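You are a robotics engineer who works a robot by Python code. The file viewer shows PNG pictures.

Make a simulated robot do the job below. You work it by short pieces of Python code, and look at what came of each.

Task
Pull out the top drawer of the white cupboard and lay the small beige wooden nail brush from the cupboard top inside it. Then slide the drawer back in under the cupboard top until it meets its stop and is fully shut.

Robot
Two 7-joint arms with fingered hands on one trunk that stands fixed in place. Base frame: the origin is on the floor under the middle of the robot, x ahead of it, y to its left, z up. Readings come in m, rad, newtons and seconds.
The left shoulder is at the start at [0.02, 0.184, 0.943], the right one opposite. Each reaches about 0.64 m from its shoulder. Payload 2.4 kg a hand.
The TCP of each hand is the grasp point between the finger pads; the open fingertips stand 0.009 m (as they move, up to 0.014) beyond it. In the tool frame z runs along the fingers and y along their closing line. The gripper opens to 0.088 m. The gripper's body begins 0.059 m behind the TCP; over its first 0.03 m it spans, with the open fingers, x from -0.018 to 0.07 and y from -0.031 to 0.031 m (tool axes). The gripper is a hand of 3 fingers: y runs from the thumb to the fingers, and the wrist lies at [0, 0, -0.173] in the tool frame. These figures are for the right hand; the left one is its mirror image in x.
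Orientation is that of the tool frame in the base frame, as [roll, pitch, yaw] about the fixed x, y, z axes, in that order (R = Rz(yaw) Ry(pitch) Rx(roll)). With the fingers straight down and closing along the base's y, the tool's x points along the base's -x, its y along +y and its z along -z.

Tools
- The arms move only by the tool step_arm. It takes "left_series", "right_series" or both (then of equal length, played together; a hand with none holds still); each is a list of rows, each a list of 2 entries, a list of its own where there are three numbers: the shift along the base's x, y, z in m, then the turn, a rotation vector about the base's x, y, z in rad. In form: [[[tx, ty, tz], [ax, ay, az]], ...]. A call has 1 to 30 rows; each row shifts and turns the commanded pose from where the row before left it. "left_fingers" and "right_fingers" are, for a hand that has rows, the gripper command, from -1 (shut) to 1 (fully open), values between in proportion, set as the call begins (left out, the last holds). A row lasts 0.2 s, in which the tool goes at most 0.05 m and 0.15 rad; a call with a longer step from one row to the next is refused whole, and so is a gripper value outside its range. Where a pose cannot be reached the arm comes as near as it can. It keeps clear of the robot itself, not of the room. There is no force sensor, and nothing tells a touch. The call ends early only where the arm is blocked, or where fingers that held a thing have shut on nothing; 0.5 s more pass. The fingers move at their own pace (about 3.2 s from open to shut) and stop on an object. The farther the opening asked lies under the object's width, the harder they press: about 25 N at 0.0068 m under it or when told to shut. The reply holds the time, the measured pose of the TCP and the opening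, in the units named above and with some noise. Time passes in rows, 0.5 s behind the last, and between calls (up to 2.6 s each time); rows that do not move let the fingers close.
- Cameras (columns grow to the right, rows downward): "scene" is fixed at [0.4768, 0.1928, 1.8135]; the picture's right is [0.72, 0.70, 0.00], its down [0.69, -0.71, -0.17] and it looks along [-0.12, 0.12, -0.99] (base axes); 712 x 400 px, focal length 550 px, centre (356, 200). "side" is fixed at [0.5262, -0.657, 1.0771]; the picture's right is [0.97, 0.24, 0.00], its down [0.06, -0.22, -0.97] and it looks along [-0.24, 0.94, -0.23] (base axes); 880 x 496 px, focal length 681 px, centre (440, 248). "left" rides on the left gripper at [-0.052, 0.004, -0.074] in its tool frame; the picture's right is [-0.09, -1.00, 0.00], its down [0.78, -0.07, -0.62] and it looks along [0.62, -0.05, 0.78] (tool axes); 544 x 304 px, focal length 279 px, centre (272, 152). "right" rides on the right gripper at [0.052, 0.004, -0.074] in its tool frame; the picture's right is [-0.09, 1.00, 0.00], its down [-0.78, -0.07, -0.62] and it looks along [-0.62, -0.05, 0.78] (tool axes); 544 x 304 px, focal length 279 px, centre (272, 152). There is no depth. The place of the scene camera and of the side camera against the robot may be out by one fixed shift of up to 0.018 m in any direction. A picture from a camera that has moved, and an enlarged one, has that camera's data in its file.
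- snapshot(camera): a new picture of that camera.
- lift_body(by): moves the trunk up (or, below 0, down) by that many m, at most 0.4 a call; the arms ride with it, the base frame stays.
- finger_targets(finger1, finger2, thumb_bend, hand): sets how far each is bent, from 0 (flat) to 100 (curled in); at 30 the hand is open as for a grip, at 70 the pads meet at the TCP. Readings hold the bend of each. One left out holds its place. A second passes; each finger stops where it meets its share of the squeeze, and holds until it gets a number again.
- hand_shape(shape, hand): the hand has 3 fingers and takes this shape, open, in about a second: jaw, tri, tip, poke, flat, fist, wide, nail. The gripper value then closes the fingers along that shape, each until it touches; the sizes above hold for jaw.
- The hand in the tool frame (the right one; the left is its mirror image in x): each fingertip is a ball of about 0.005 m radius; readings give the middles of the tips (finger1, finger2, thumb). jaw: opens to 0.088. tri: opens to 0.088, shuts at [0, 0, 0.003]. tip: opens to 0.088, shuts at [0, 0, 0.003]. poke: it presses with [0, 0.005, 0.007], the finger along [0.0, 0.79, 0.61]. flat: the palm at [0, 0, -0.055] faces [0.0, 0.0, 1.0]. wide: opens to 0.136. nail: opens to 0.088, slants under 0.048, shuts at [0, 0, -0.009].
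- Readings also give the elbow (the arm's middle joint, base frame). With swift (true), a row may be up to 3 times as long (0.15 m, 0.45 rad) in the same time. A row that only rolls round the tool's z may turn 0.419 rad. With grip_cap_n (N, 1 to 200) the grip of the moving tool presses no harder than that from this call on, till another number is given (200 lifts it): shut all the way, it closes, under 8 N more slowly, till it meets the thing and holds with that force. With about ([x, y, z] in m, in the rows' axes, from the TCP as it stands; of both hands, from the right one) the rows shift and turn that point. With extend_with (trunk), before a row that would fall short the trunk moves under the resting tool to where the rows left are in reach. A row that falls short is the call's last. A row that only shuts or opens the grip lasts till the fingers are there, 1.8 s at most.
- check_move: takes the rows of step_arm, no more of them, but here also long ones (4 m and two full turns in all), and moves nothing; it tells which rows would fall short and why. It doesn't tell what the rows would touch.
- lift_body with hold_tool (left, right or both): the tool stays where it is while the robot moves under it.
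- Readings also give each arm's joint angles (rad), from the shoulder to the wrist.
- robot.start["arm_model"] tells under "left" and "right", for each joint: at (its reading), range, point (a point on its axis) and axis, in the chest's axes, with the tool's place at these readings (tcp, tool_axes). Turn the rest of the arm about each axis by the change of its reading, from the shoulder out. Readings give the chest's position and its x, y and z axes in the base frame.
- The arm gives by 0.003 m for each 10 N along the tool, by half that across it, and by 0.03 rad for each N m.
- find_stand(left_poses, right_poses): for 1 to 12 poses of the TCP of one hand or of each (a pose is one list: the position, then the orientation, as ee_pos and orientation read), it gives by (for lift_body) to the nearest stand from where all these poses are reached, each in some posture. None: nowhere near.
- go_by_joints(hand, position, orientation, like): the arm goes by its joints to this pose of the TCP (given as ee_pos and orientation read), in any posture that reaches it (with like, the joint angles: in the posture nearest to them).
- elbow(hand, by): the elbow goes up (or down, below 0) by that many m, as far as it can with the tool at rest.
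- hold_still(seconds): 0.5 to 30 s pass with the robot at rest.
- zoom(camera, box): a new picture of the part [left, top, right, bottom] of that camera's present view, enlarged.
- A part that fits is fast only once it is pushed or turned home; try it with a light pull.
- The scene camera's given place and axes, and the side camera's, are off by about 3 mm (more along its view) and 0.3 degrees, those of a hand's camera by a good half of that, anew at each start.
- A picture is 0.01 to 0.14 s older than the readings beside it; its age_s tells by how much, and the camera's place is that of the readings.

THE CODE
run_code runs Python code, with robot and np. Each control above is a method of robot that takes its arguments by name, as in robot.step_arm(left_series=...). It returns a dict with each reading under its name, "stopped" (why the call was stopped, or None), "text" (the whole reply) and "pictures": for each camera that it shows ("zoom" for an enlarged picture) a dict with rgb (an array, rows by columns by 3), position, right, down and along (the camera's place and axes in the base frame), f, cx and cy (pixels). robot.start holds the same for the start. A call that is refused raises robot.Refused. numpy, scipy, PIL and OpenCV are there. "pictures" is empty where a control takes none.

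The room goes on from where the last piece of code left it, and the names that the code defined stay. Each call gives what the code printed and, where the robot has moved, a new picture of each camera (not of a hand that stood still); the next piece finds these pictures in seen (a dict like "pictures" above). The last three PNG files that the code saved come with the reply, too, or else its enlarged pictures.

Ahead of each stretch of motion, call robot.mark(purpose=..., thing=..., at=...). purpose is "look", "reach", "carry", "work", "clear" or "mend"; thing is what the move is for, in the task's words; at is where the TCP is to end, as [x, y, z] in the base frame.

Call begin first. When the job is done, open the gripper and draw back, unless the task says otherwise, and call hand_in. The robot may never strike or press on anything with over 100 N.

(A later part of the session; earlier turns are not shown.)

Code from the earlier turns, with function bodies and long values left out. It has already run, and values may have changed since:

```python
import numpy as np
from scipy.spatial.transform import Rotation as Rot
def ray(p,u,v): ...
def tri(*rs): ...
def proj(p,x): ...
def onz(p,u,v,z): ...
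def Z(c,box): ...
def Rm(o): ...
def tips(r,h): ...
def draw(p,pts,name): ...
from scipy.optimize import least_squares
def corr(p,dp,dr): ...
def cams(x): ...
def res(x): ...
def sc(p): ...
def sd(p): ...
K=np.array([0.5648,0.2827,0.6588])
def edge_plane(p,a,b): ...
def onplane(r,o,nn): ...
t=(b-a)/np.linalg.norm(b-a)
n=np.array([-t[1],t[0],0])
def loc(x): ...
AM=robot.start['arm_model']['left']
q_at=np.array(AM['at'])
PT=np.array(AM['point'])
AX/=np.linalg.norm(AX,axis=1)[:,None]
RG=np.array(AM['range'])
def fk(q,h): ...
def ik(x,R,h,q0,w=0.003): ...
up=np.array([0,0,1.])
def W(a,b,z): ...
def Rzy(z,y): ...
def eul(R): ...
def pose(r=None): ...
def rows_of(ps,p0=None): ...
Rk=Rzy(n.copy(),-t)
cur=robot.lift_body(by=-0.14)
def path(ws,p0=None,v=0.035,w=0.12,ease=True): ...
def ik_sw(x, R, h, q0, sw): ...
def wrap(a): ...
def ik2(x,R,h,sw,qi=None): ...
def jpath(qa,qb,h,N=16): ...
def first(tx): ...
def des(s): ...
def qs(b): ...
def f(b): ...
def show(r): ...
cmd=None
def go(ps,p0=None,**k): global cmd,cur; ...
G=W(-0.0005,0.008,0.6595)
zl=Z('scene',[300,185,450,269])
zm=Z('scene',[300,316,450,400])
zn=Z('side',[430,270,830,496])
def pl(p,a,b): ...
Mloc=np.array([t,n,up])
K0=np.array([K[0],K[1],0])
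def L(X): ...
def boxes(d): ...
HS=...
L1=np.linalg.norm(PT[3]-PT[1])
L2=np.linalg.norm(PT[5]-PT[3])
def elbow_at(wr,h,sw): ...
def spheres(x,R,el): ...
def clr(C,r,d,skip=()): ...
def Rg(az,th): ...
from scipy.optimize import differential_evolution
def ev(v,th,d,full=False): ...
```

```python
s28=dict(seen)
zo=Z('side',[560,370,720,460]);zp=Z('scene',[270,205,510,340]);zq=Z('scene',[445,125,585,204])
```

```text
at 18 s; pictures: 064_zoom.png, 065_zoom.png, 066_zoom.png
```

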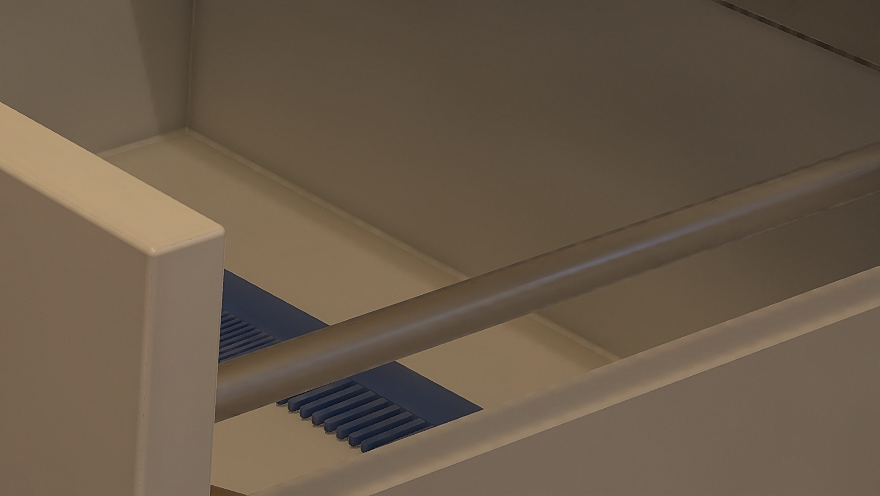

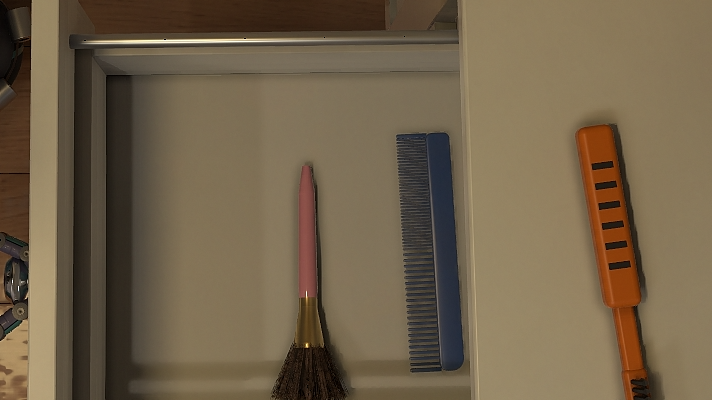

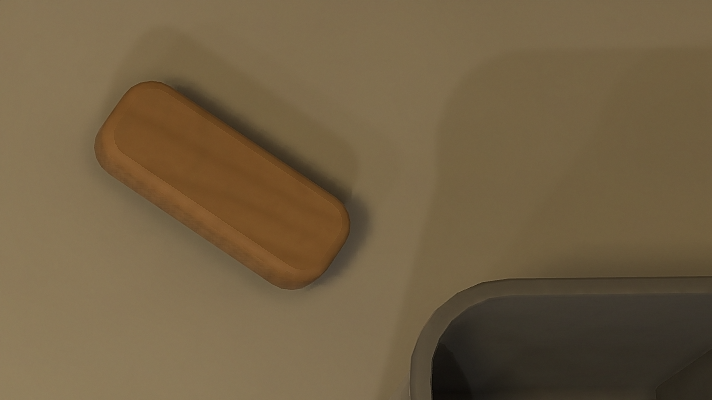

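```python
print('floor corner',loc(onplane(ray(sd(zo),186,129),W(-0.1526,0,0),t)))
print('panel TR',loc(onplane(ray(sd(zo),152,254),W(0.1957,0,0),t)),loc(onplane(ray(sd(zo),224,230),W(0.1957,0,0),t)))
for uv in [(306,165),(299,295),(288,345),(272,398),(397,135),(449,133),(106,76),(106,390)]: print(uv,loc(onz(sc(zp),*uv,0.578)))
print('panel',loc(onz(sc(zp),30,200,0.775)),loc(onz(sc(zp),57,200,0.775)),'top',loc(onz(sc(zp),464,200,0.78)))
print('caddy',loc(onz(sc(zq),410,390,0.915)),loc(onz(sc(zq),600,277,0.915)),loc(onz(sc(zq),440,308,0.915)))
def boxes(d):
    return {'panel':([-.197,.021-d,.54],[.197,.040-d,.776]),'infront':([-.165,.038-d,.56],[.165,.052-d,.688]),
    'sideL':([-.166,.038-d,.56],[-.152,.38-d,.723]),'sideR':([.152,.038-d,.56],[.166,.38-d,.723]),
    'floor':([-.166,.038-d,.55],[.166,.38-d,.575]),'top':([-.61,.009,.774],[.61,.42,.801]),
    'doorL':([-.6,.019,0],[-.18,.42,.78]),'doorR':([.18,.019,0],[.6,.42,.78]),'caddy':([-.195,.16,.8],[.2,.42,.92]),
    'knob':([-.018,-.01-d,.641],[.018,.02-d,.677]),'knobL':([-.245,-.01,.64],[-.209,.02,.676]),'pink':([-.085,.194-d,.575],[.09,.207-d,.59]),'pink2':([.04,.172-d,.575],[.1,.23-d,.605]),'comb':([-.107,.268-d,.575],[.075,.315-d,.582])}
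def ev(v,th,d,full=False):
    x=W(v[0],v[1],0.598);R=Rg(v[2],th);wr=x-0.173*R[:,2];el,D=elbow_at(wr,v[3],v[4])
    o=clr(*spheres(x,R,el),d,skip=('floor','caddy','knob','knobL','doorR'))
    a=np.array([np.cos(v[2]),np.sin(v[2]),0])
    o2=clr(np.array([x-0.012*up+a*s for s in(-.012,.018,.048)]),np.full(3,.008),d,skip=('floor','caddy','knob','knobL','doorR','doorL','top'))
    m=min(min(a for a,_ in o.values()),min(a for a,_ in o2.values()))-5*max(0,D-.455)
    return (o,o2,loc(wr),loc(el)) if full else -m
for d in (0.28,0.30):
  for azr in ((-1.6,0),(0,1.6)):
    for th in (30,40,47):
        s=differential_evolution(ev,[(-.13,.13),(.06-d,.27-d),azr,(.79,1.1),(-.8,1.0)],args=(np.radians(th),d),seed=1,maxiter=60,popsize=10,polish=False)
        print(d,th,round(-s.fun,3),s.x.round(3),ev(s.x,np.radians(th),d,True)[2:])
```

```text
floor corner [-0.1526  0.0871  0.575 ]
panel TR [ 0.1957 -0.2609  0.7754] [ 0.1957 -0.2442  0.7756]
(306, 165) [-0.0828 -0.0811  0.578 ]
(299, 295) [ 0.0134 -0.0882  0.578 ]
(288, 345) [ 0.0496 -0.097   0.578 ]
(272, 398) [ 0.0875 -0.1095  0.578 ]
(397, 135) [-0.1044 -0.0119  0.578 ]
(449, 133) [-0.1053  0.0275  0.578 ]
(106, 76) [-0.1524 -0.232   0.578 ]
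(106, 390) [ 0.08   -0.2316  0.578 ]
panel [-0.0504 -0.2616  0.775 ] [-0.0502 -0.2445  0.775 ] top [-0.0463  0.0115  0.78  ]
caddy [-0.1536  0.1626  0.915 ] [-0.1904  0.2276  0.915 ] [-0.1807  0.1743  0.915 ]
0.28 30 0.029 [-0.015 -0.159 -1.505  0.877  0.128] (array([-0.0801, -0.1018,  0.7478]), array([-0.1896, -0.2502,  0.8721]))
0.28 40 0.021 [ 0.011 -0.171 -1.327  0.876  0.152] (array([-0.0838, -0.1136,  0.7305]), array([-0.1904, -0.2497,  0.8703]))
0.28 47 0.013 [ 0.035 -0.174 -1.162  0.871  0.29 ] (array([-0.083 , -0.1274,  0.716 ]), array([-0.1971, -0.2457,  0.8657]))
0.28 30 0.012 [-0.102 -0.045  1.446  0.865  0.446] (array([-0.0491, -0.1139,  0.7478]), array([-0.1881, -0.2514,  0.8537]))
0.28 40 -0.0 [-0.007 -0.052  0.002  0.829 -0.336] (array([-0.0859, -0.1311,  0.7305]), array([-0.152 , -0.2854,  0.8763]))
0.28 47 -0.0 [ 0.01  -0.053  0.002  0.853  0.022] (array([-0.0793, -0.1422,  0.716 ]), array([-0.1735, -0.2626,  0.8775]))
0.3 30 0.029 [-0.01  -0.183 -1.405  0.907  0.694] (array([-0.0805, -0.1326,  0.7478]), array([-0.2229, -0.234 ,  0.8852]))
0.3 40 0.023 [-0.005 -0.183 -1.586  0.868 -0.189] (array([-0.0826, -0.1029,  0.7305]), array([-0.1733, -0.2615,  0.8572]))
0.3 47 0.017 [ 0.018 -0.196 -1.369  0.87  -0.271] (array([-0.087 , -0.1263,  0.716 ]), array([-0.1602, -0.2716,  0.8675]))
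0.3 30 0.012 [-0.102 -0.065  1.444  0.916 -0.57 ] (array([-0.0494, -0.1339,  0.7478]), array([-0.1439, -0.2931,  0.8709]))
0.3 40 0.013 [-0.103 -0.066  1.43   0.882  0.4  ] (array([-0.0358, -0.1546,  0.7305]), array([-0.1749, -0.2605,  0.8679]))
0.3 47 -0.0 [-0.007 -0.073  0.     0.956 -0.07 ] (array([-0.0963, -0.162 ,  0.716 ]), array([-0.1727, -0.2723,  0.8932]))
at 18 s; pictures: none, as the robot has not moved
```

```python
SK=[np.array([[0,-a[2],a[1]],[a[2],0,-a[0]],[-a[1],a[0],0]]) for a in AX];SK2=[k@k for k in SK]
TCP0=np.array(AM['tcp']);TA=Rot.from_matrix(np.array(AM['tool_axes']).T).as_matrix()
def fkN(Q,h):
    N=len(Q);R=np.tile(np.eye(3),(N,1,1));p=np.tile([0,0,h],(N,1)).astype(float);P=[]
    for i in range(7):
        P.append(R@PT[i]+p);a=(Q[:,i]-q_at[i])[:,None,None]
        Ri=np.eye(3)+np.sin(a)*SK[i]+(1-np.cos(a))*SK2[i]
        p=p+np.einsum('nij,nj->ni',R,PT[i]-Ri@PT[i]);R=R@Ri
    return R@TCP0+p,R@TA,np.stack(P,1)
def selfS(h):
    return np.array([[.273,.087,h+.125,.014],[.273,.08,h+.16,.02],[.273,-.012,h+.125,.01],[.273,.038,h+.2,.032],[.31,.038,h+.2,.022],[.216,.04,h+.2,.018],[.273,.038,h+.25,.035],[.273,.038,h+.295,.047],[.2,-.035,h+.26,.04],[0,0,h,.14]])
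FS=np.linspace(.15,1,10)
def dists(Q,h,d,extra=None,skip=()):
    x,R,P=fkN(Q,h);H=HS if extra is None else np.vstack([HS,extra])
    C=np.concatenate([x[:,None]+np.einsum('nij,kj->nki',R,H[:,:3]),P[:,5:6]+(P[:,3:4]-P[:,5:6])*FS[None,:,None]],1);r=np.r_[H[:,3],[.038]*8,.045,.055]
    Pl=(C-K0)@Mloc.T;o={}
    for k,(lo,hi) in boxes(d).items():
        if k in skip: continue
        q=np.maximum(np.array(lo)-Pl,Pl-np.array(hi));o[k]=np.linalg.norm(np.maximum(q,0),axis=2)+np.minimum(q.max(2),0)-r
    s=selfS(h);o['self']=(np.linalg.norm(C[:,:,None]-s[:,:3],axis=3)-s[:,3]).min(2)-r
    return x,R,P,o
def plan(qa,qb,h,d,extra=None,margin=0.03,N=24,M=4,skip=(),wq=0.12):
    s=np.linspace(0,1,N+1);Bs=np.sin(np.pi*np.outer(s,np.arange(1,M+1)));Q0=qa+np.outer(s,qb-qa)
    oe=dists(Q0[[0,-1]],h,d,extra,skip)[3]
    mg={k:np.minimum(margin,np.minimum(v[0]+0.15*s[:,None],v[1]+0.15*(1-s[:,None]))) for k,v in oe.items()}
    def f(b):
        Q=Q0+Bs@b.reshape(M,7);x,R,P,o=dists(Q,h,d,extra,skip)
        return np.concatenate([np.diff(x,axis=0).ravel(),0.15*np.diff(R,axis=0).ravel(),wq*np.diff(Q,axis=0).ravel(),np.maximum(0,np.minimum(RG[:,0]+.1,np.minimum(qa,qb))-Q).ravel(),np.maximum(0,Q-np.maximum(RG[:,1]-.1,np.maximum(qa,qb))).ravel()]+[3*np.maximum(0,mg[k]-v).max(1) for k,v in o.items()])
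    b=least_squares(f,np.zeros(M*7),max_nfev=80).x
    return Q0+Bs@b.reshape(M,7)
def report(Q,h,d,extra=None,skip=(),step=2):
    x,R,P,o=dists(Q,h,d,extra,skip)
    for i in range(0,len(Q),step):
        k=min(o,key=lambda k:o[k][i].min());print(Q[i].round(2),loc(x[i]).round(3),k,o[k][i].min().round(3),o[k][i].argmin())
    return list(zip(x,R))
Bc=np.array([0.4812,0.5473,0.8225]);ab=np.array([np.cos(np.radians(10)),np.sin(np.radians(10)),0])
def Rgl(az,th,lean):
    a=np.array([np.cos(az),np.sin(az),0]);return Rot.from_rotvec(a*lean).as_matrix()@Rg(az,th)
Rb=Rgl(np.radians(16),np.radians(43),np.radians(2.5));Gb=Bc-0.023*ab-0.004*Rb[:,2]
h2=0.913
print('D',np.linalg.norm(Gb-.1731*Rb[:,2]-PT[1]-[0,0,h2]))
print(robot.find_stand(left_poses=[Gb.tolist()+eul(Rb)])['text'])
qa,e=ik(G-0.296*n+0.11*up,Rk,h2,np.array(cur['left_joint angles']));print(qa,e)
Pb=Gb-0.05*Rb[:,2]
qb1,qb2,e=ik2(Pb,Rb,h2,0.3);print(qb1,qb2,e)
Q=plan(qa,qb1,h2,0.282);wsB=report(Q,h2,0.282)
# check with the present trunk height (shifted)
psB=path(wsB[1:-1]+[(Pb,Rb)],p0=(G-0.296*n+0.11*up,Rk))
print(len(psB),first(robot.check_move(left_series=rows_of([(G-0.296*n,Rk)]+[(a-0.11*up,b) for a,b in psB+[(Gb,Rb)]],cmd))['text']))
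zr=Z('scene',[240,275,320,320])
```

```text
D 0.4574312615587664
by: None
[ 1.86638779 -0.38143     0.63486466  1.68257385  1.21259564  1.98713
  1.23157176] 0.001941659209926116
[ 2.46891447  0.74506916 -0.34080759  0.96363461  0.1122841  -0.58587323
  0.8959242 ] [ 2.46891447  0.74506916 -0.34080759  0.96363461 -3.02930856  0.58587323
 -2.24566846] 1.1459179839322514e-10
[ 1.87 -0.38  0.63  1.68  1.21  1.99  1.23] [-0.001 -0.287  0.77 ] panel 0.016 12
[ 1.89 -0.27  0.55  1.62  1.12  1.77  1.2 ] [ 0.012 -0.232  0.764] panel -0.016 9
[ 1.94 -0.17  0.47  1.55  1.02  1.56  1.17] [ 0.022 -0.175  0.773] panel -0.023 6
[ 2.01 -0.07  0.39  1.49  0.93  1.34  1.15] [ 0.028 -0.12   0.8  ] panel 0.007 1
[2.08 0.02 0.3  1.43 0.85 1.13 1.12] [ 0.026 -0.071  0.833] self 0.034 23
[2.14 0.1  0.22 1.38 0.76 0.92 1.09] [ 0.018 -0.031  0.859] top 0.048 11
[2.18 0.18 0.14 1.32 0.66 0.7  1.06] [0.002 0.002 0.872] top 0.051 11
[2.21 0.27 0.07 1.27 0.57 0.49 1.04] [-0.025  0.031  0.876] top 0.057 11
[ 2.25  0.37 -0.01  1.21  0.48  0.27  1.01] [-0.062  0.056  0.882] top 0.059 6
[ 2.31  0.47 -0.1   1.15  0.39  0.06  0.98] [-0.11   0.076  0.89 ] caddy 0.06 12
[ 2.37  0.56 -0.18  1.08  0.3  -0.16  0.95] [-0.163  0.087  0.893] caddy 0.048 12
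[ 2.43  0.66 -0.26  1.02  0.2  -0.37  0.92] [-0.219  0.087  0.883] caddy 0.063 12
[ 2.47  0.75 -0.34  0.96  0.11 -0.59  0.9 ] [-0.276  0.076  0.862] top 0.048 11
21 every row is in reach
at 18 s; pictures: scene, side, 069_zoom.png
```

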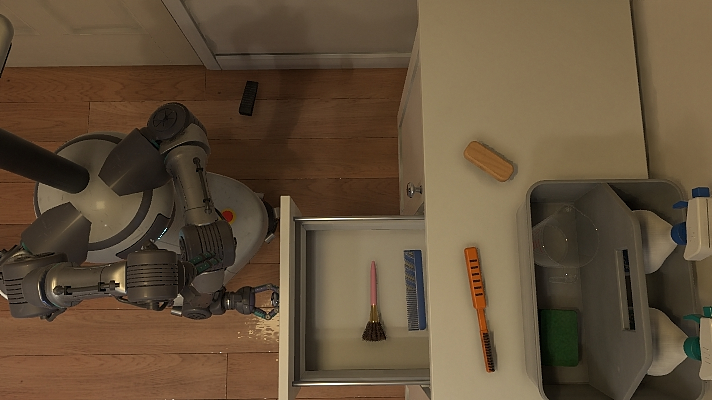

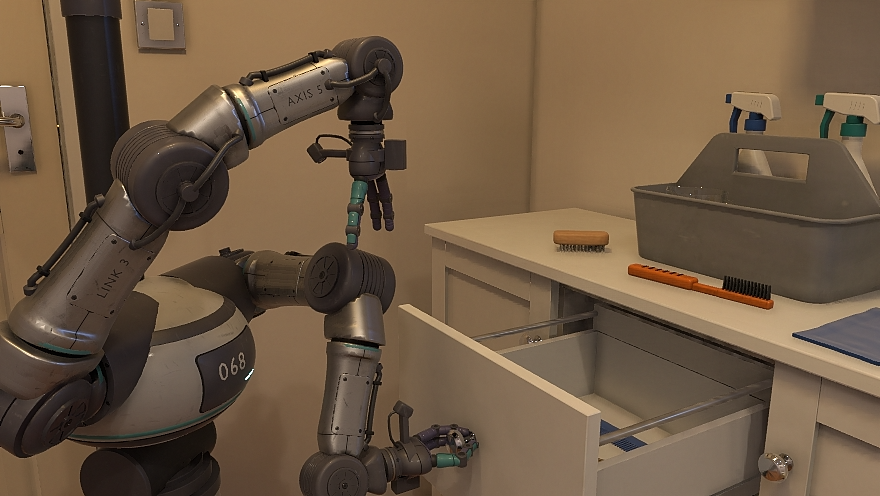

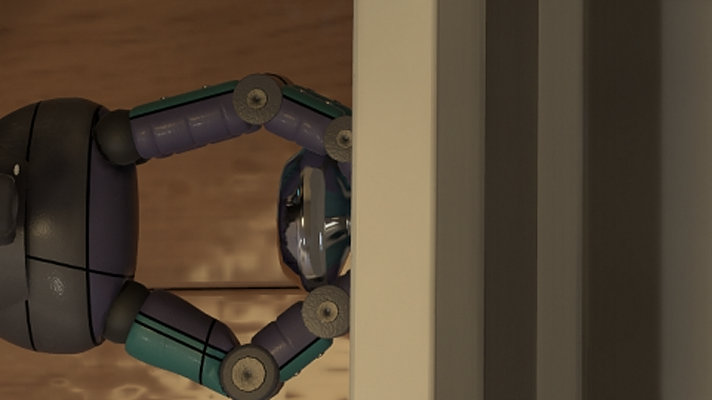

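```python
boxes0=boxes
def boxes(d):
    o=boxes0(d)
    if SOLID: o['solid']=([-.197,.021-d,.3],[.197,.3,.776])
    return o
SOLID=True
h2=0.973;dz=0.17
Rb=Rgl(np.radians(16),np.radians(42),np.radians(2.5));Gb=Bc-0.023*ab-0.004*Rb[:,2];Pb=Gb-0.05*Rb[:,2]
print('D',np.linalg.norm(Gb-.1731*Rb[:,2]-PT[1]-[0,0,h2]))
qa,e=ik(G-0.296*n+dz*up,Rk,h2,np.array(cur['left_joint angles']))
qb1,qb2,e=ik2(Pb,Rb,h2,0.4);print(qb1)
Q=plan(qa,qb1,h2,0.282,margin=0.035,M=5);wsB=report(Q,h2,0.282)
psB=path(wsB[1:-1]+[(Pb,Rb)],p0=(G-0.296*n+dz*up,Rk))
print(len(psB),first(robot.check_move(left_series=rows_of([(G-0.296*n,Rk)]+[(a-dz*up,b) for a,b in psB+[(Gb,Rb)]],cmd))['text']))
```

```text
D 0.45816454965954506
[ 2.35426108  0.85319517 -0.18838943  1.00766646 -0.02833068 -0.44991814
  0.92685571]
[ 1.87 -0.38  0.63  1.68  1.21  1.99  1.23] [-0.001 -0.287  0.83 ] self 0.022 23
[ 1.82 -0.13  0.74  1.76  1.01  1.98  1.12] [-0.007 -0.252  0.825] self 0.031 23
[1.88 0.04 0.76 1.85 0.91 1.9  1.04] [-0.017 -0.219  0.834] panel 0.036 6
[2.03 0.14 0.66 1.95 0.89 1.7  1.01] [-0.03  -0.189  0.846] panel 0.036 6
[2.17 0.2  0.5  2.01 0.87 1.46 0.99] [-0.048 -0.154  0.852] solid 0.046 6
[2.25 0.28 0.34 1.99 0.78 1.23 0.98] [-0.069 -0.114  0.849] solid 0.049 6
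[2.29 0.37 0.19 1.94 0.64 1.01 0.95] [-0.091 -0.074  0.843] solid 0.047 6
[2.34 0.46 0.05 1.86 0.52 0.79 0.92] [-0.116 -0.04   0.843] top 0.047 11
[ 2.4   0.53 -0.07  1.77  0.43  0.54  0.9 ] [-0.144 -0.01   0.848] top 0.035 11
[ 2.43  0.6  -0.17  1.62  0.33  0.29  0.9 ] [-0.174  0.018  0.851] top 0.036 11
[ 2.41  0.68 -0.22  1.43  0.21  0.04  0.91] [-0.206  0.044  0.85 ] top 0.035 11
[ 2.37  0.77 -0.22  1.22  0.08 -0.21  0.92] [-0.24   0.065  0.853] top 0.038 11
[ 2.35  0.85 -0.19  1.01 -0.03 -0.45  0.93] [-0.275  0.077  0.863] top 0.049 11
16 every row is in reach
at 18 s; pictures: scene, side
```

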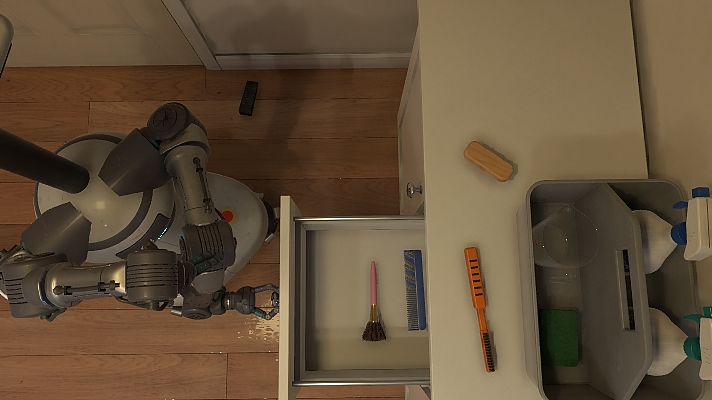

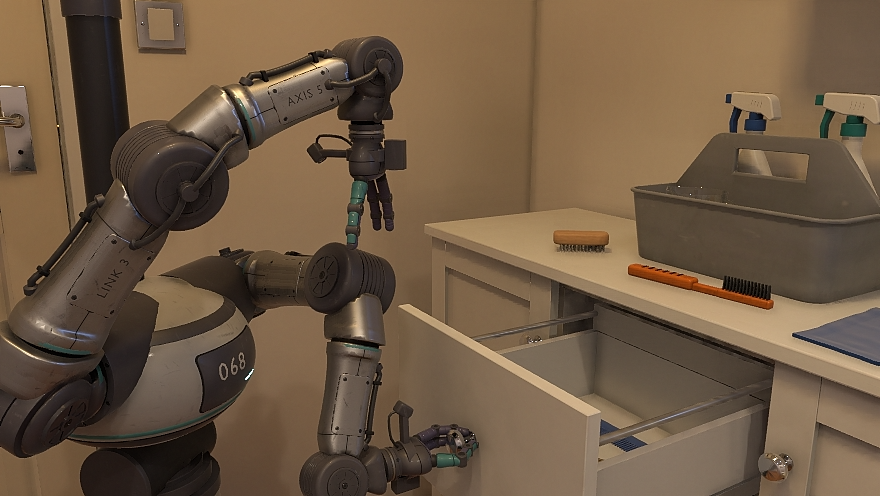

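```python
robot.mark(purpose='clear',thing='knob of the top drawer',at=(G-0.296*n).tolist())
go([(G-d*n,Rk) for d in (0.2805,0.2815,0.283,0.285,0.288,0.292,0.296)],p0=cmd,left_fingers=0.45)
```

```text
stopped None t 21.1 pos [0.3615, 0.0766, 0.6601] [ 0.0016 -0.2895  0.6601] ori [-0.003, 1.57, 0.782] gap 0.0649 bend [41.0, 41.0, 41.0]
 q [1.887, -0.422, 0.606, 1.676, 1.257, 1.957, 1.246] elbow [0.2292, 0.0715, 0.8466] [-0.0885 -0.3865  0.8466] chest [-0.0001, -0.0002, 0.8032] tips [[-0.008, 0.0374, 0.0043], [0.0085, 0.0368, 0.0042], [0.0, -0.0386, 0.0031]] right [0.2737, 0.0366, 0.9244]
 err [ 0.0004 -0.0025  0.0006] [ 0.001 -0.001 -0.002]
at 21 s; pictures: scene, left, side
```

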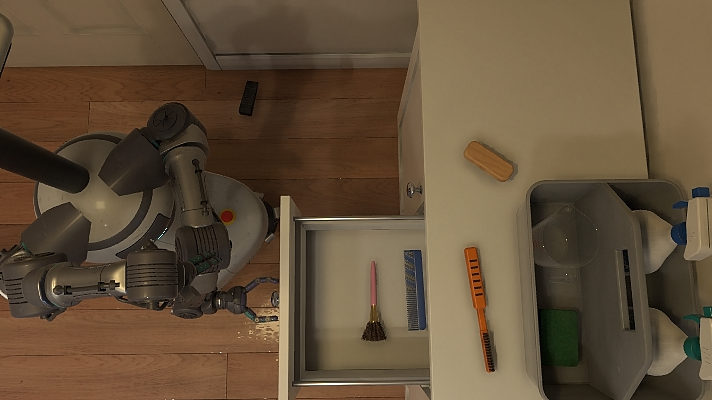

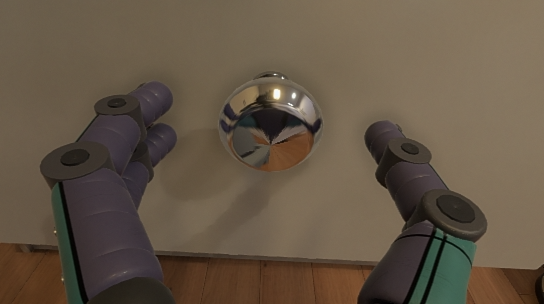

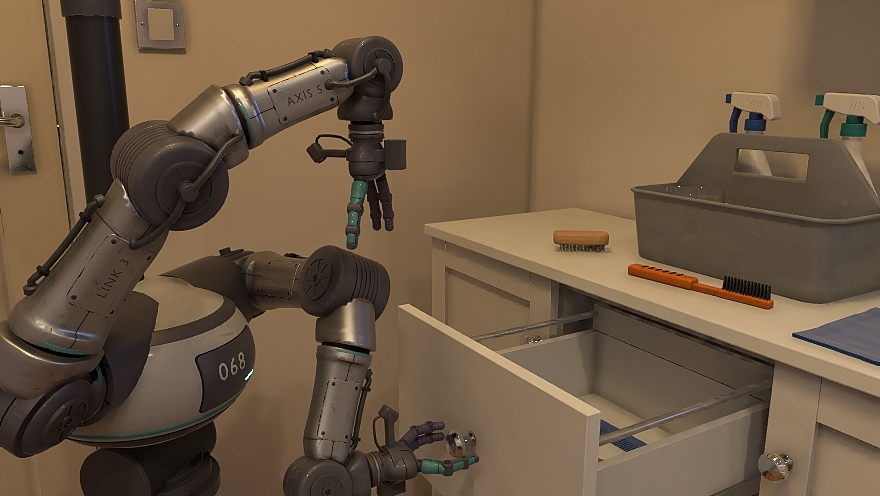

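```python
robot.mark(purpose='reach',thing='small beige wooden nail brush',at=Gb.tolist())
cur=robot.lift_body(by=0.17);show(cur)
psB=path(wsB[1:-1]+[(Pb,Rb)])
tx=first(robot.check_move(left_series=rows_of(psB+[(Gb,Rb)]))['text']);print(tx)
if tx.startswith('every') and abs(cur['left_ee_pos'][2]-0.83)<0.005:
    go(psB)
    zs=Z('side',[500,190,640,269]);zt=Z('scene',[410,115,530,182])
    draw(sd(zs),list(tips(cur,'left'))+[Bc],'c.png');draw(sc(zt),list(tips(cur,'left'))+[Bc],'d.png')
    print([proj(sd(zs),x).round() for x in tips(cur,'left')],[proj(sc(zt),x).round() for x in tips(cur,'left')])
```

```text
stopped None t 23.5 pos [0.3616, 0.0794, 0.8273] [-3.000e-04 -2.874e-01  8.273e-01] ori [-0.02, 1.57, 0.765] gap 0.0649 bend [41.0, 41.0, 41.0]
 q [1.873, -0.412, 0.611, 1.67, 1.241, 1.969, 1.243] elbow [0.2292, 0.0772, 1.0187] [-0.0925 -0.3825  1.0187] chest [-0.0001, -0.0003, 0.974] tips [[-0.008, 0.0374, 0.0043], [0.0085, 0.0368, 0.0042], [0.0, -0.0386, 0.0031]] right [0.2742, 0.0369, 1.0938]
left hand would fall short: row 3 (row 3: the arm would meet the other arm; short by 0.02 m and 0.052 rad; another posture of the arm reaches the last pose; with extend_with the robot looks for a place from which the rows are in reach)
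at 23 s; pictures: scene, right, left, side
```

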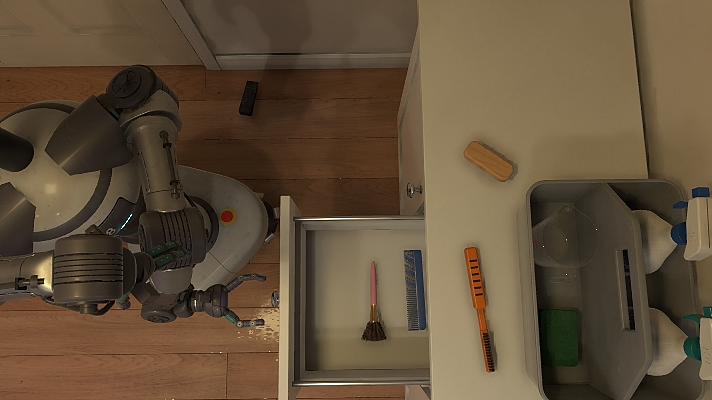

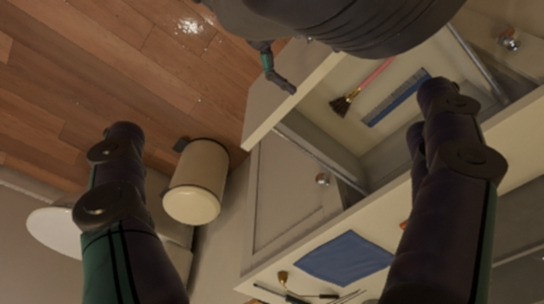

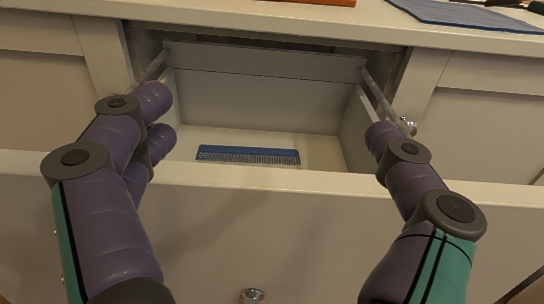

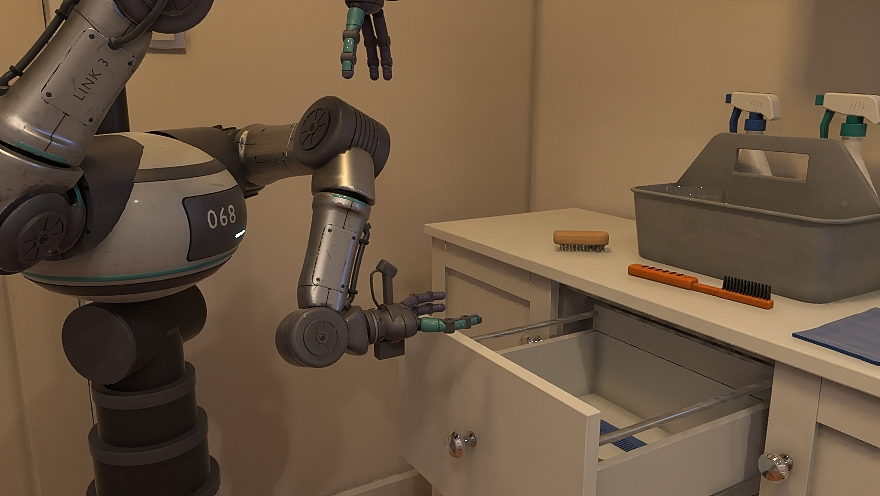

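```python
cands={}
for v in (0.035,0.028,0.022):
    for sh in (0,0.015,0.03):
        ws=[(x-sh*t*np.sin(np.pi*min(1,(i+1)/14))**0.7 if i<13 else x,R) for i,(x,R) in enumerate(wsB[1:-1])]+[(Pb,Rb)]
        p=path(ws,v=v);cands[v,sh]=p
        if len(p)<30: print(v,sh,len(p),min(min(a for a,_ in clr(*spheres(x,R,x-0.173*R[:,2]+0.2*up),0.282).values()) for x,R in p),first(robot.check_move(left_series=rows_of(p+[(Gb,Rb)]))['text'])[:130])
```

```text
0.035 0 16 0.0346 left hand would fall short: row 3 (row 3: the arm would meet the other arm; short by 0.02 m and 0.052 rad; another posture of the 
0.035 0.015 16 0.0343 left hand would fall short: row 3 (row 3: the arm would meet the other arm; short by 0.021 m and 0.052 rad; another posture of the
0.035 0.03 16 0.0337 every row is in reach
0.028 0 20 0.0339 left hand would fall short: row 3 (row 3: the arm would meet the other arm; short by 0.007 m and 0.017 rad; another posture of the
0.028 0.015 20 0.0345 left hand would fall short: row 3 (row 3: the arm would meet the other arm; short by 0.008 m and 0.017 rad; another posture of the
0.028 0.03 20 0.0341 left hand would fall short: row 3 (row 3: the arm would meet the other arm; short by 0.008 m and 0.017 rad; another posture of the
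0.022 0 24 0.0335 left hand would fall short: row 4 (row 4: the arm would meet the other arm; short by 0.02 m and 0.035 rad; another posture of the 
0.022 0.015 24 0.0336 left hand would fall short: row 4 (row 4: the arm would meet the other arm; short by 0.021 m and 0.052 rad; another posture of the
0.022 0.03 24 0.0342 left hand would fall short: row 4 (row 4: the arm would meet the other arm; short by 0.02 m and 0.035 rad; another posture of the
at 23 s; pictures: scene, side
```

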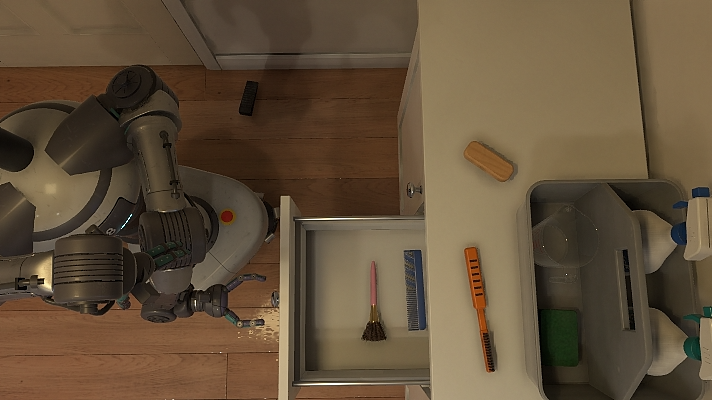

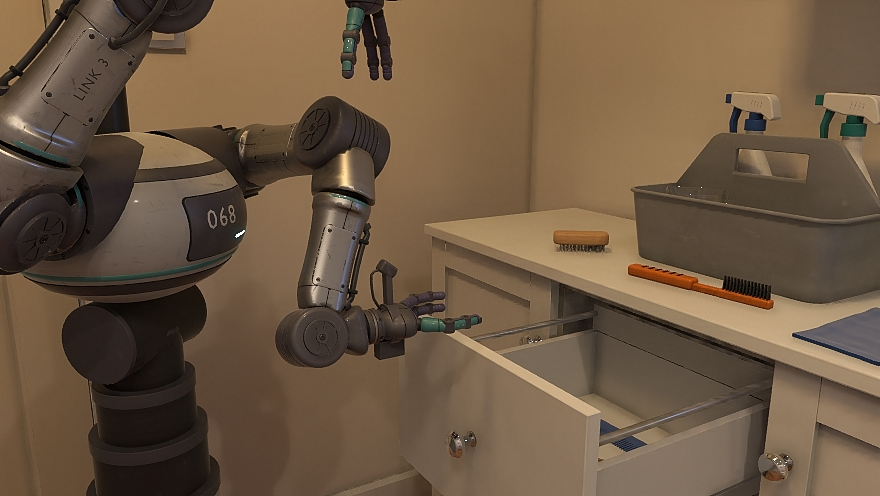

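```python
def byw(tt,nn_,z,az,pitch):
    R=Rg(np.radians(az),np.radians(90-pitch));return (W(tt,nn_,z)+0.173*R[:,2],R)
opts={'A':[byw(-0.02,-0.39,0.828,41,-5),byw(-0.07,-0.325,0.852,36,0),byw(-0.2,-0.18,0.92,26,22)],
'B':[byw(-0.035,-0.39,0.828,41,-5),byw(-0.09,-0.325,0.852,36,0),byw(-0.21,-0.18,0.92,26,22)],
'C':[byw(-0.01,-0.39,0.828,43,-5),byw(-0.045,-0.32,0.852,40,0),byw(-0.18,-0.18,0.92,28,22)]}
for k,o in opts.items():
    for e in (0,0.008):
        p=path([(x+e*up,R) for x,R in o]+[(Pb,Rb)]);cands[k,e]=p
        print(k,e,len(p),min(min(a for a,_ in clr(*spheres(x,R,x-0.173*R[:,2]+0.2*up),0.282).values()) for x,R in p),first(robot.check_move(left_series=rows_of(p+[(Gb,Rb)]))['text'])[:130])
```

```text
A 0 16 0.0106 every row is in reach
A 0.008 16 0.0186 left hand would fall short: row 4, 5, 6, 7, 8, 9, 10, 11, 12, 13, 14, 15, 16 (row 4: the arm would meet the other arm; short by 0.
B 0 16 0.0109 every row is in reach
B 0.008 16 0.0187 left hand would fall short: row 4, 5, 6, 7, 8, 9, 10, 11, 12, 13, 14, 15, 16 (row 4: the arm would meet the other arm; short by 0.
C 0 16 0.0101 every row is in reach
C 0.008 16 0.0181 left hand would fall short: row 4 (row 4: the arm would meet the other arm; short by 0.006 m and 0.0 rad; another posture of the a
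at 23 s; pictures: scene, side
```

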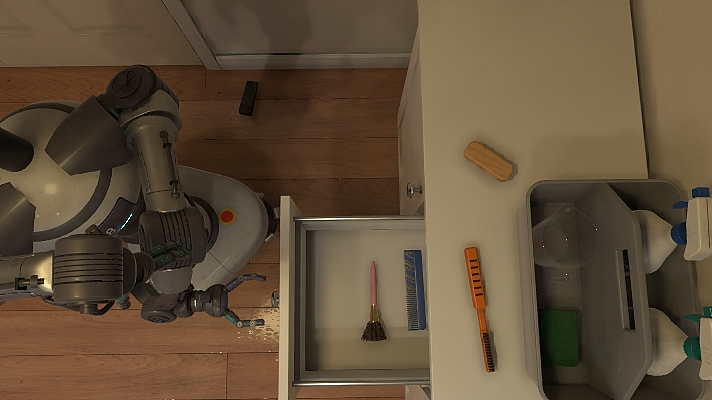

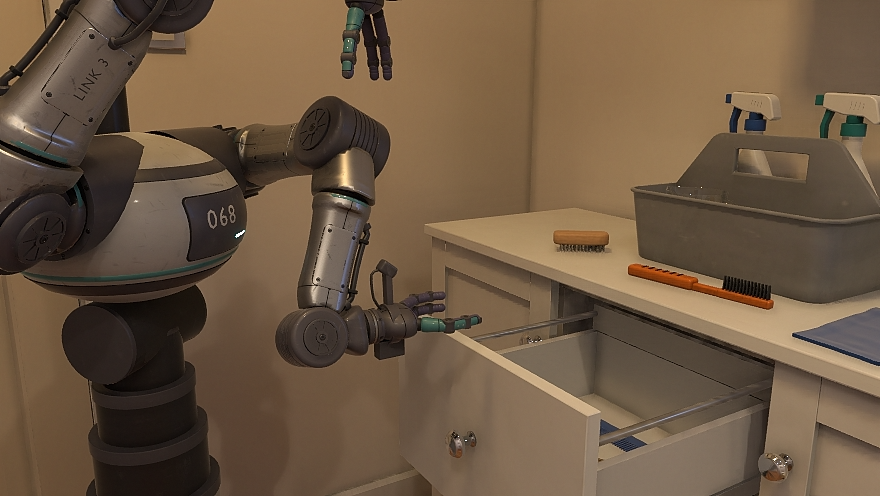

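```python
psB=cands[0.035,0]
wts=np.array([1,2,3,3,2,1.]);wts/=wts.sum()
rr=[[(np.array([0,-0.14,0.01])*w).tolist(),[0,0,0]] for w in wts]+[[[0,0,0],[0,0,0]]]*(len(psB)-6)
tx=first(robot.check_move(left_series=rows_of(psB+[(Gb,Rb)]),right_series=rr+[[[0,0,0],[0,0,0]]])['text']);print(tx)
if tx.startswith('every'):
    robot.mark(purpose='reach',thing='small beige wooden nail brush',at=Gb.tolist())
    go(psB,right_series=rr)
    zs=Z('side',[500,190,640,269]);zt=Z('scene',[410,115,530,182])
    draw(sd(zs),list(tips(cur,'left'))+[Bc],'c.png');draw(sc(zt),list(tips(cur,'left'))+[Bc],'d.png')
    print([proj(sd(zs),x).round() for x in tips(cur,'left')],[proj(sc(zt),x).round() for x in tips(cur,'left')])
```

```text
every row is in reach
stopped None t 27.1 pos [0.4231, 0.5315, 0.8653] [-0.276   0.0761  0.8653] ori [3.09, 0.735, -2.895] gap 0.0649 bend [41.0, 41.0, 41.0]
 q [2.309, 0.707, -0.442, 1.023, 0.567, -0.496, 0.578] elbow [0.1669, 0.3491, 1.0748] [-0.3286 -0.2339  1.0748] chest [-0.0, 0.0, 0.9719] tips [[-0.008, 0.0374, 0.0043], [0.0085, 0.0368, 0.0042], [0.0, -0.0386, 0.0031]] right [0.2719, -0.1008, 1.1052]
 err [-0.0012 -0.0002  0.0027] [-0.004 -0.004  0.002]
[array([311., 116.]), array([267., 154.]), array([337., 191.])] [array([404.,  52.]), array([359.,  46.]), array([267., 264.])]
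at 27 s; pictures: scene, right, left, side, c.png, d.png
```

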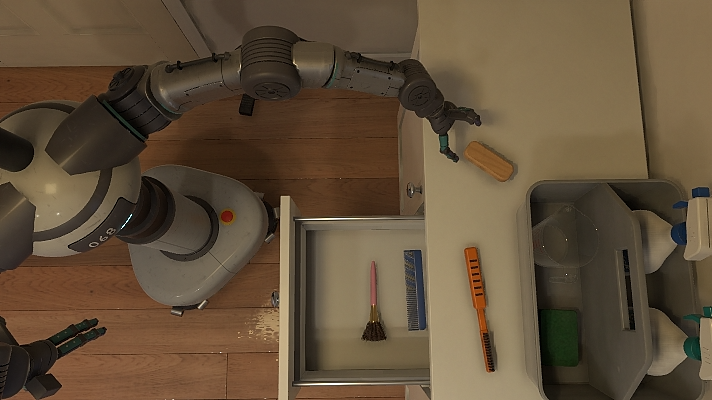

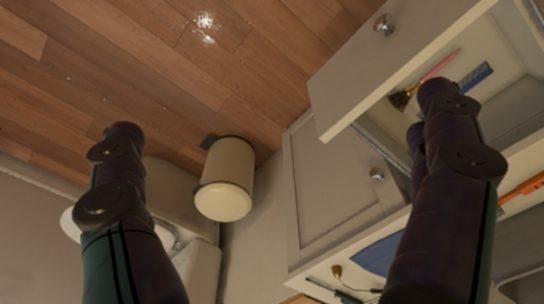

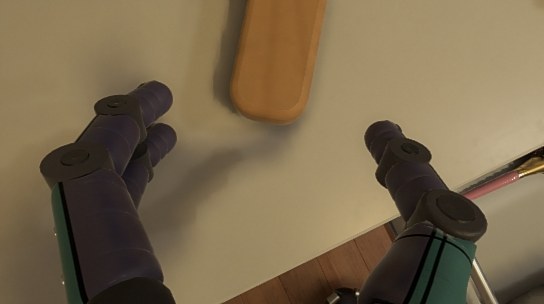

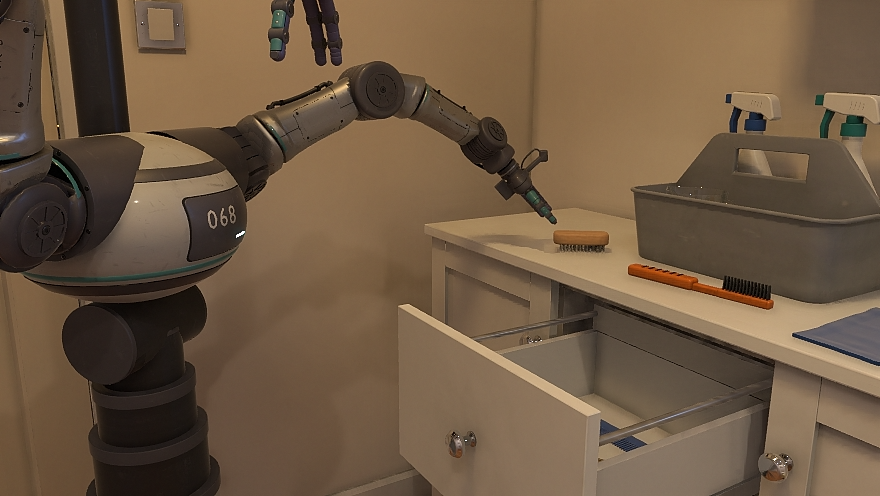

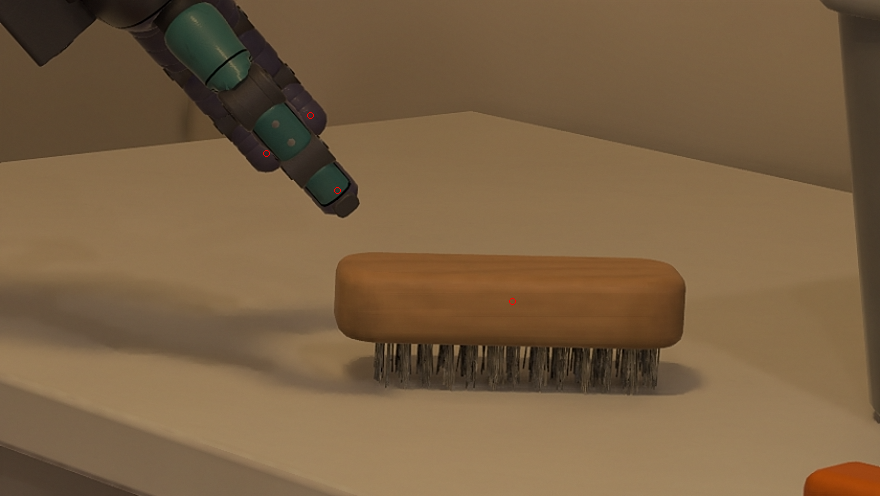

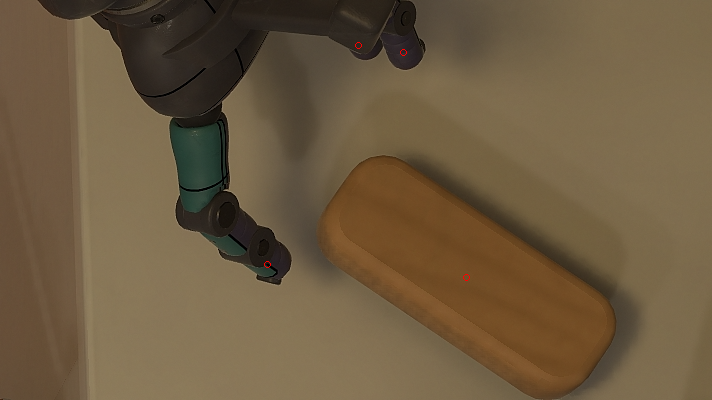

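```python
bb=np.cross(up,ab)
out=[Bc+ab*a+bb*b for a in (-.037,-.02,0,.02,.037) for b in (-.0185,.0185)]+[Bc+ab*.0485,Bc-ab*.0485]
draw(seen['left'],out,'e.png')
for uv in [(231,85),(247,5),(308,97),(326,5)]:
    x=onz(seen['left'],*uv,0.8285)-Bc;print(uv,round(x@ab,4),round(x@bb,4))
off=np.mean([(onz(seen['left'],*uv,0.8285)-Bc)@bb for uv in [(231,85),(247,5),(308,97),(326,5)]]);print(off)
if abs(off)<0.003:
    Gb=Gb+0.6*off*bb
    x,R=pose();p0=(x-0.0005*up,cmd[1])
    go(path([(Gb,Rb)],p0=p0,v=0.015),p0=p0)
    zs=Z('side',[500,190,640,269]);zt=Z('scene',[420,120,540,187])
    draw(sd(zs),list(tips(cur,'left'))+[Bc],'c.png');draw(sc(zt),list(tips(cur,'left'))+out,'d.png');print(tips(cur,'left'))
```

```text
(231, 85) -0.0353 0.015
(247, 5) 0.0035 0.0144
(308, 97) -0.0347 -0.0208
(326, 5) 0.0102 -0.0221
-0.0033631542028336797
at 27 s; pictures: e.png
```

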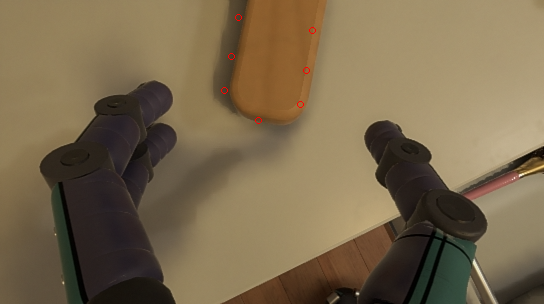

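```python
im=zq['rgb'].astype(float);m=(im[...,0]-im[...,1])/(im[...,0]+1)>0.25
from scipy import ndimage
lab,_=ndimage.label(ndimage.binary_opening(m,iterations=2));m=lab==lab[180,220]
for u in (190,220,250):
    vv=np.where(m[:,u])[0];a_=onz(sc(zq),u,vv.min(),0.829)-Bc;b_=onz(sc(zq),u,vv.max()+1,0.816)-Bc
    print(u,vv.min(),vv.max(),round(a_@ab,4),round(a_@bb,4),round(b_@ab,4),round(b_@bb,4))
print([proj(seen['left'],x).round() for x in tips(cur,'left')])
```

```text
190 99 227 -0.0271 0.0186 -0.0008 -0.0181
220 119 248 -0.0141 0.0184 0.0124 -0.0186
250 139 268 -0.0011 0.0181 0.0255 -0.0188
[array([147.,  98.]), array([158., 141.]), array([380., 138.])]
at 27 s; pictures: none, as the robot has not moved
```

```python
Gb=Gb-0.0008*bb
x,R=pose();p0=(x-0.0005*up,cmd[1])
go(path([(Gb,Rb)],p0=p0,v=0.015),p0=p0,left_fingers=0.2)
zs=Z('side',[520,205,630,267]);zt=Z('scene',[420,120,540,187])
draw(sd(zs),list(tips(cur,'left'))+[Bc],'c.png');draw(sc(zt),list(tips(cur,'left'))+out,'d.png');print(tips(cur,'left'))
```

```text
stopped None t 28.8 pos [0.4563, 0.5401, 0.8259] [-0.2586  0.1057  0.8259] ori [3.09, 0.735, -2.893] gap 0.0515 bend [46.0, 46.0, 47.0]
 q [1.855, 0.731, -0.283, 0.525, 0.628, -0.649, 0.709] elbow [0.1927, 0.3494, 0.9981] [-0.3106 -0.2155  0.9981] chest [-0.0, 0.0, 0.9719] tips [[-0.0079, 0.0307, 0.0041], [0.0083, 0.0307, 0.003], [0.0002, -0.0334, 0.0036]] right [0.2718, -0.1007, 1.1052]
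 err [ 0.0001 -0.0016  0.0004] [-0.004 -0.004  0.004]
[[0.45601722 0.57187787 0.82933464]
 [0.44366893 0.56868482 0.81928606]
 [0.46777365 0.50879061 0.82182109]]
at 29 s; pictures: scene, left, side, c.png, d.png
```

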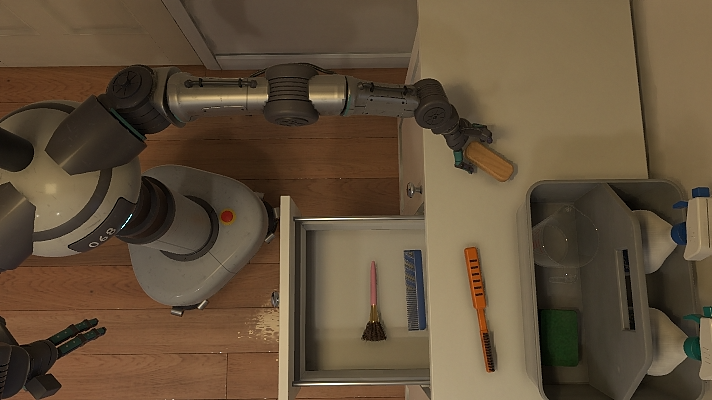

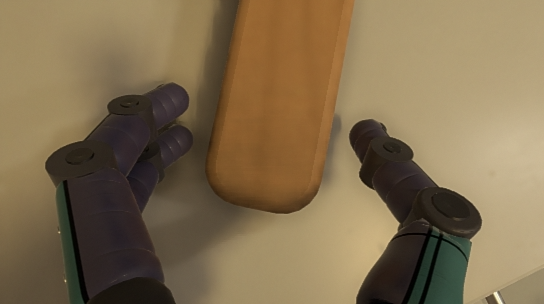

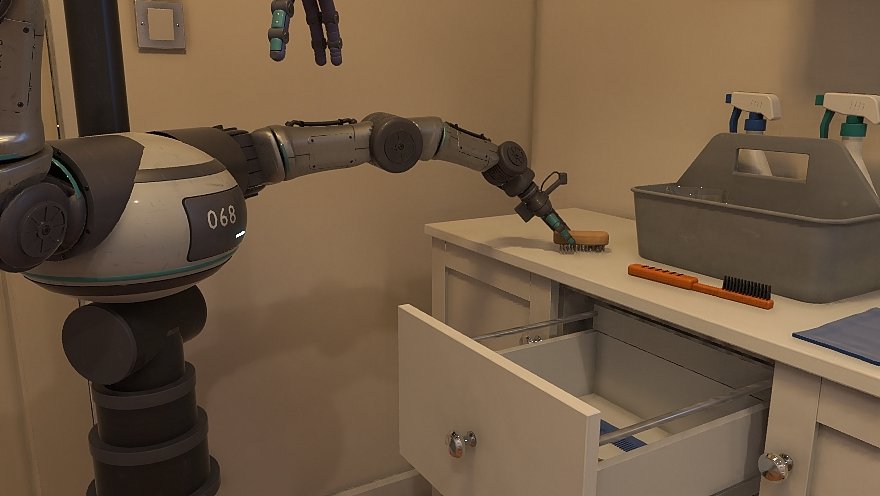

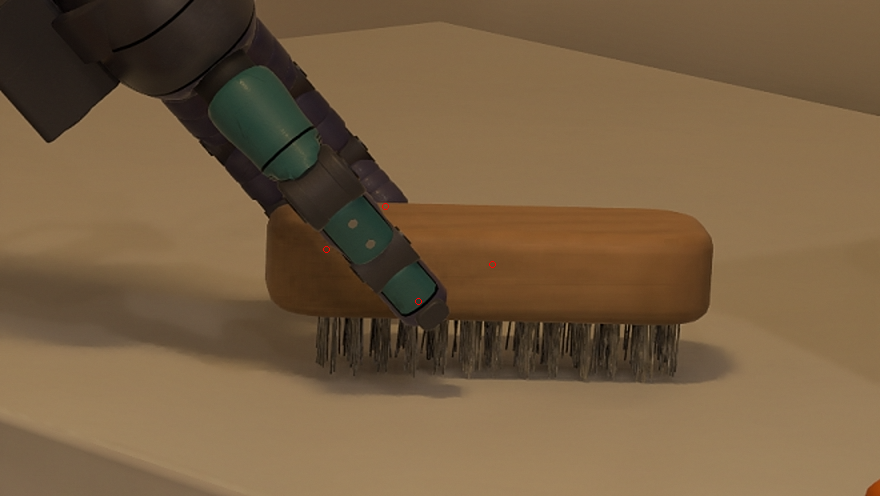

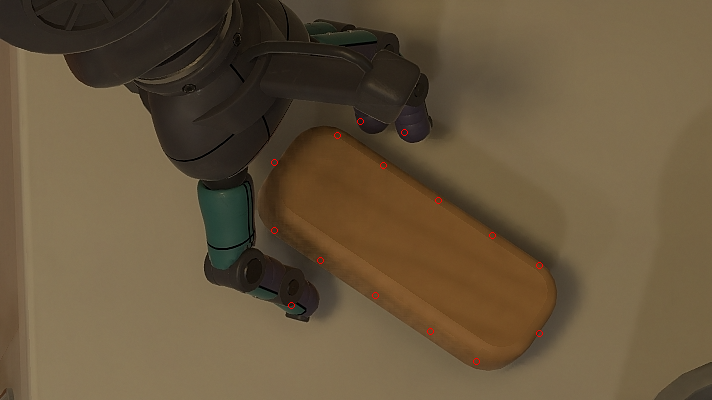

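```python
go([(cmd[0]-0.0008*up,Rb)]+[(cmd[0]-0.0008*up,Rb)]*4,p0=cmd,left_fingers=-1,grip_cap_n=14)
zs=Z('side',[520,205,630,267]);zt=Z('scene',[420,120,540,187]);print(tips(cur,'left'))
sg=dict(cur)
```

```text
stopped None t 30.9 pos [0.4564, 0.5403, 0.8254] [-0.2587  0.1059  0.8254] ori [3.09, 0.735, -2.893] gap 0.0315 bend [57.0, 56.0, 55.0]
 q [1.85, 0.731, -0.281, 0.52, 0.628, -0.651, 0.71] elbow [0.1895, 0.3483, 0.9955] [-0.3121 -0.2186  0.9955] chest [-0.0, 0.0, 0.9719] tips [[-0.0081, 0.0202, 0.0035], [0.0084, 0.0209, 0.0024], [-0.0005, -0.0219, 0.0019]] right [0.2719, -0.1007, 1.1052]
 err [ 0.0002 -0.0014  0.0007] [-0.004 -0.004  0.004]
[[0.45881111 0.56191118 0.82901158]
 [0.44605164 0.55933499 0.81878859]
 [0.46408389 0.51978709 0.82348988]]
at 31 s; pictures: scene, left, side, 105_zoom.png, 106_zoom.png
```

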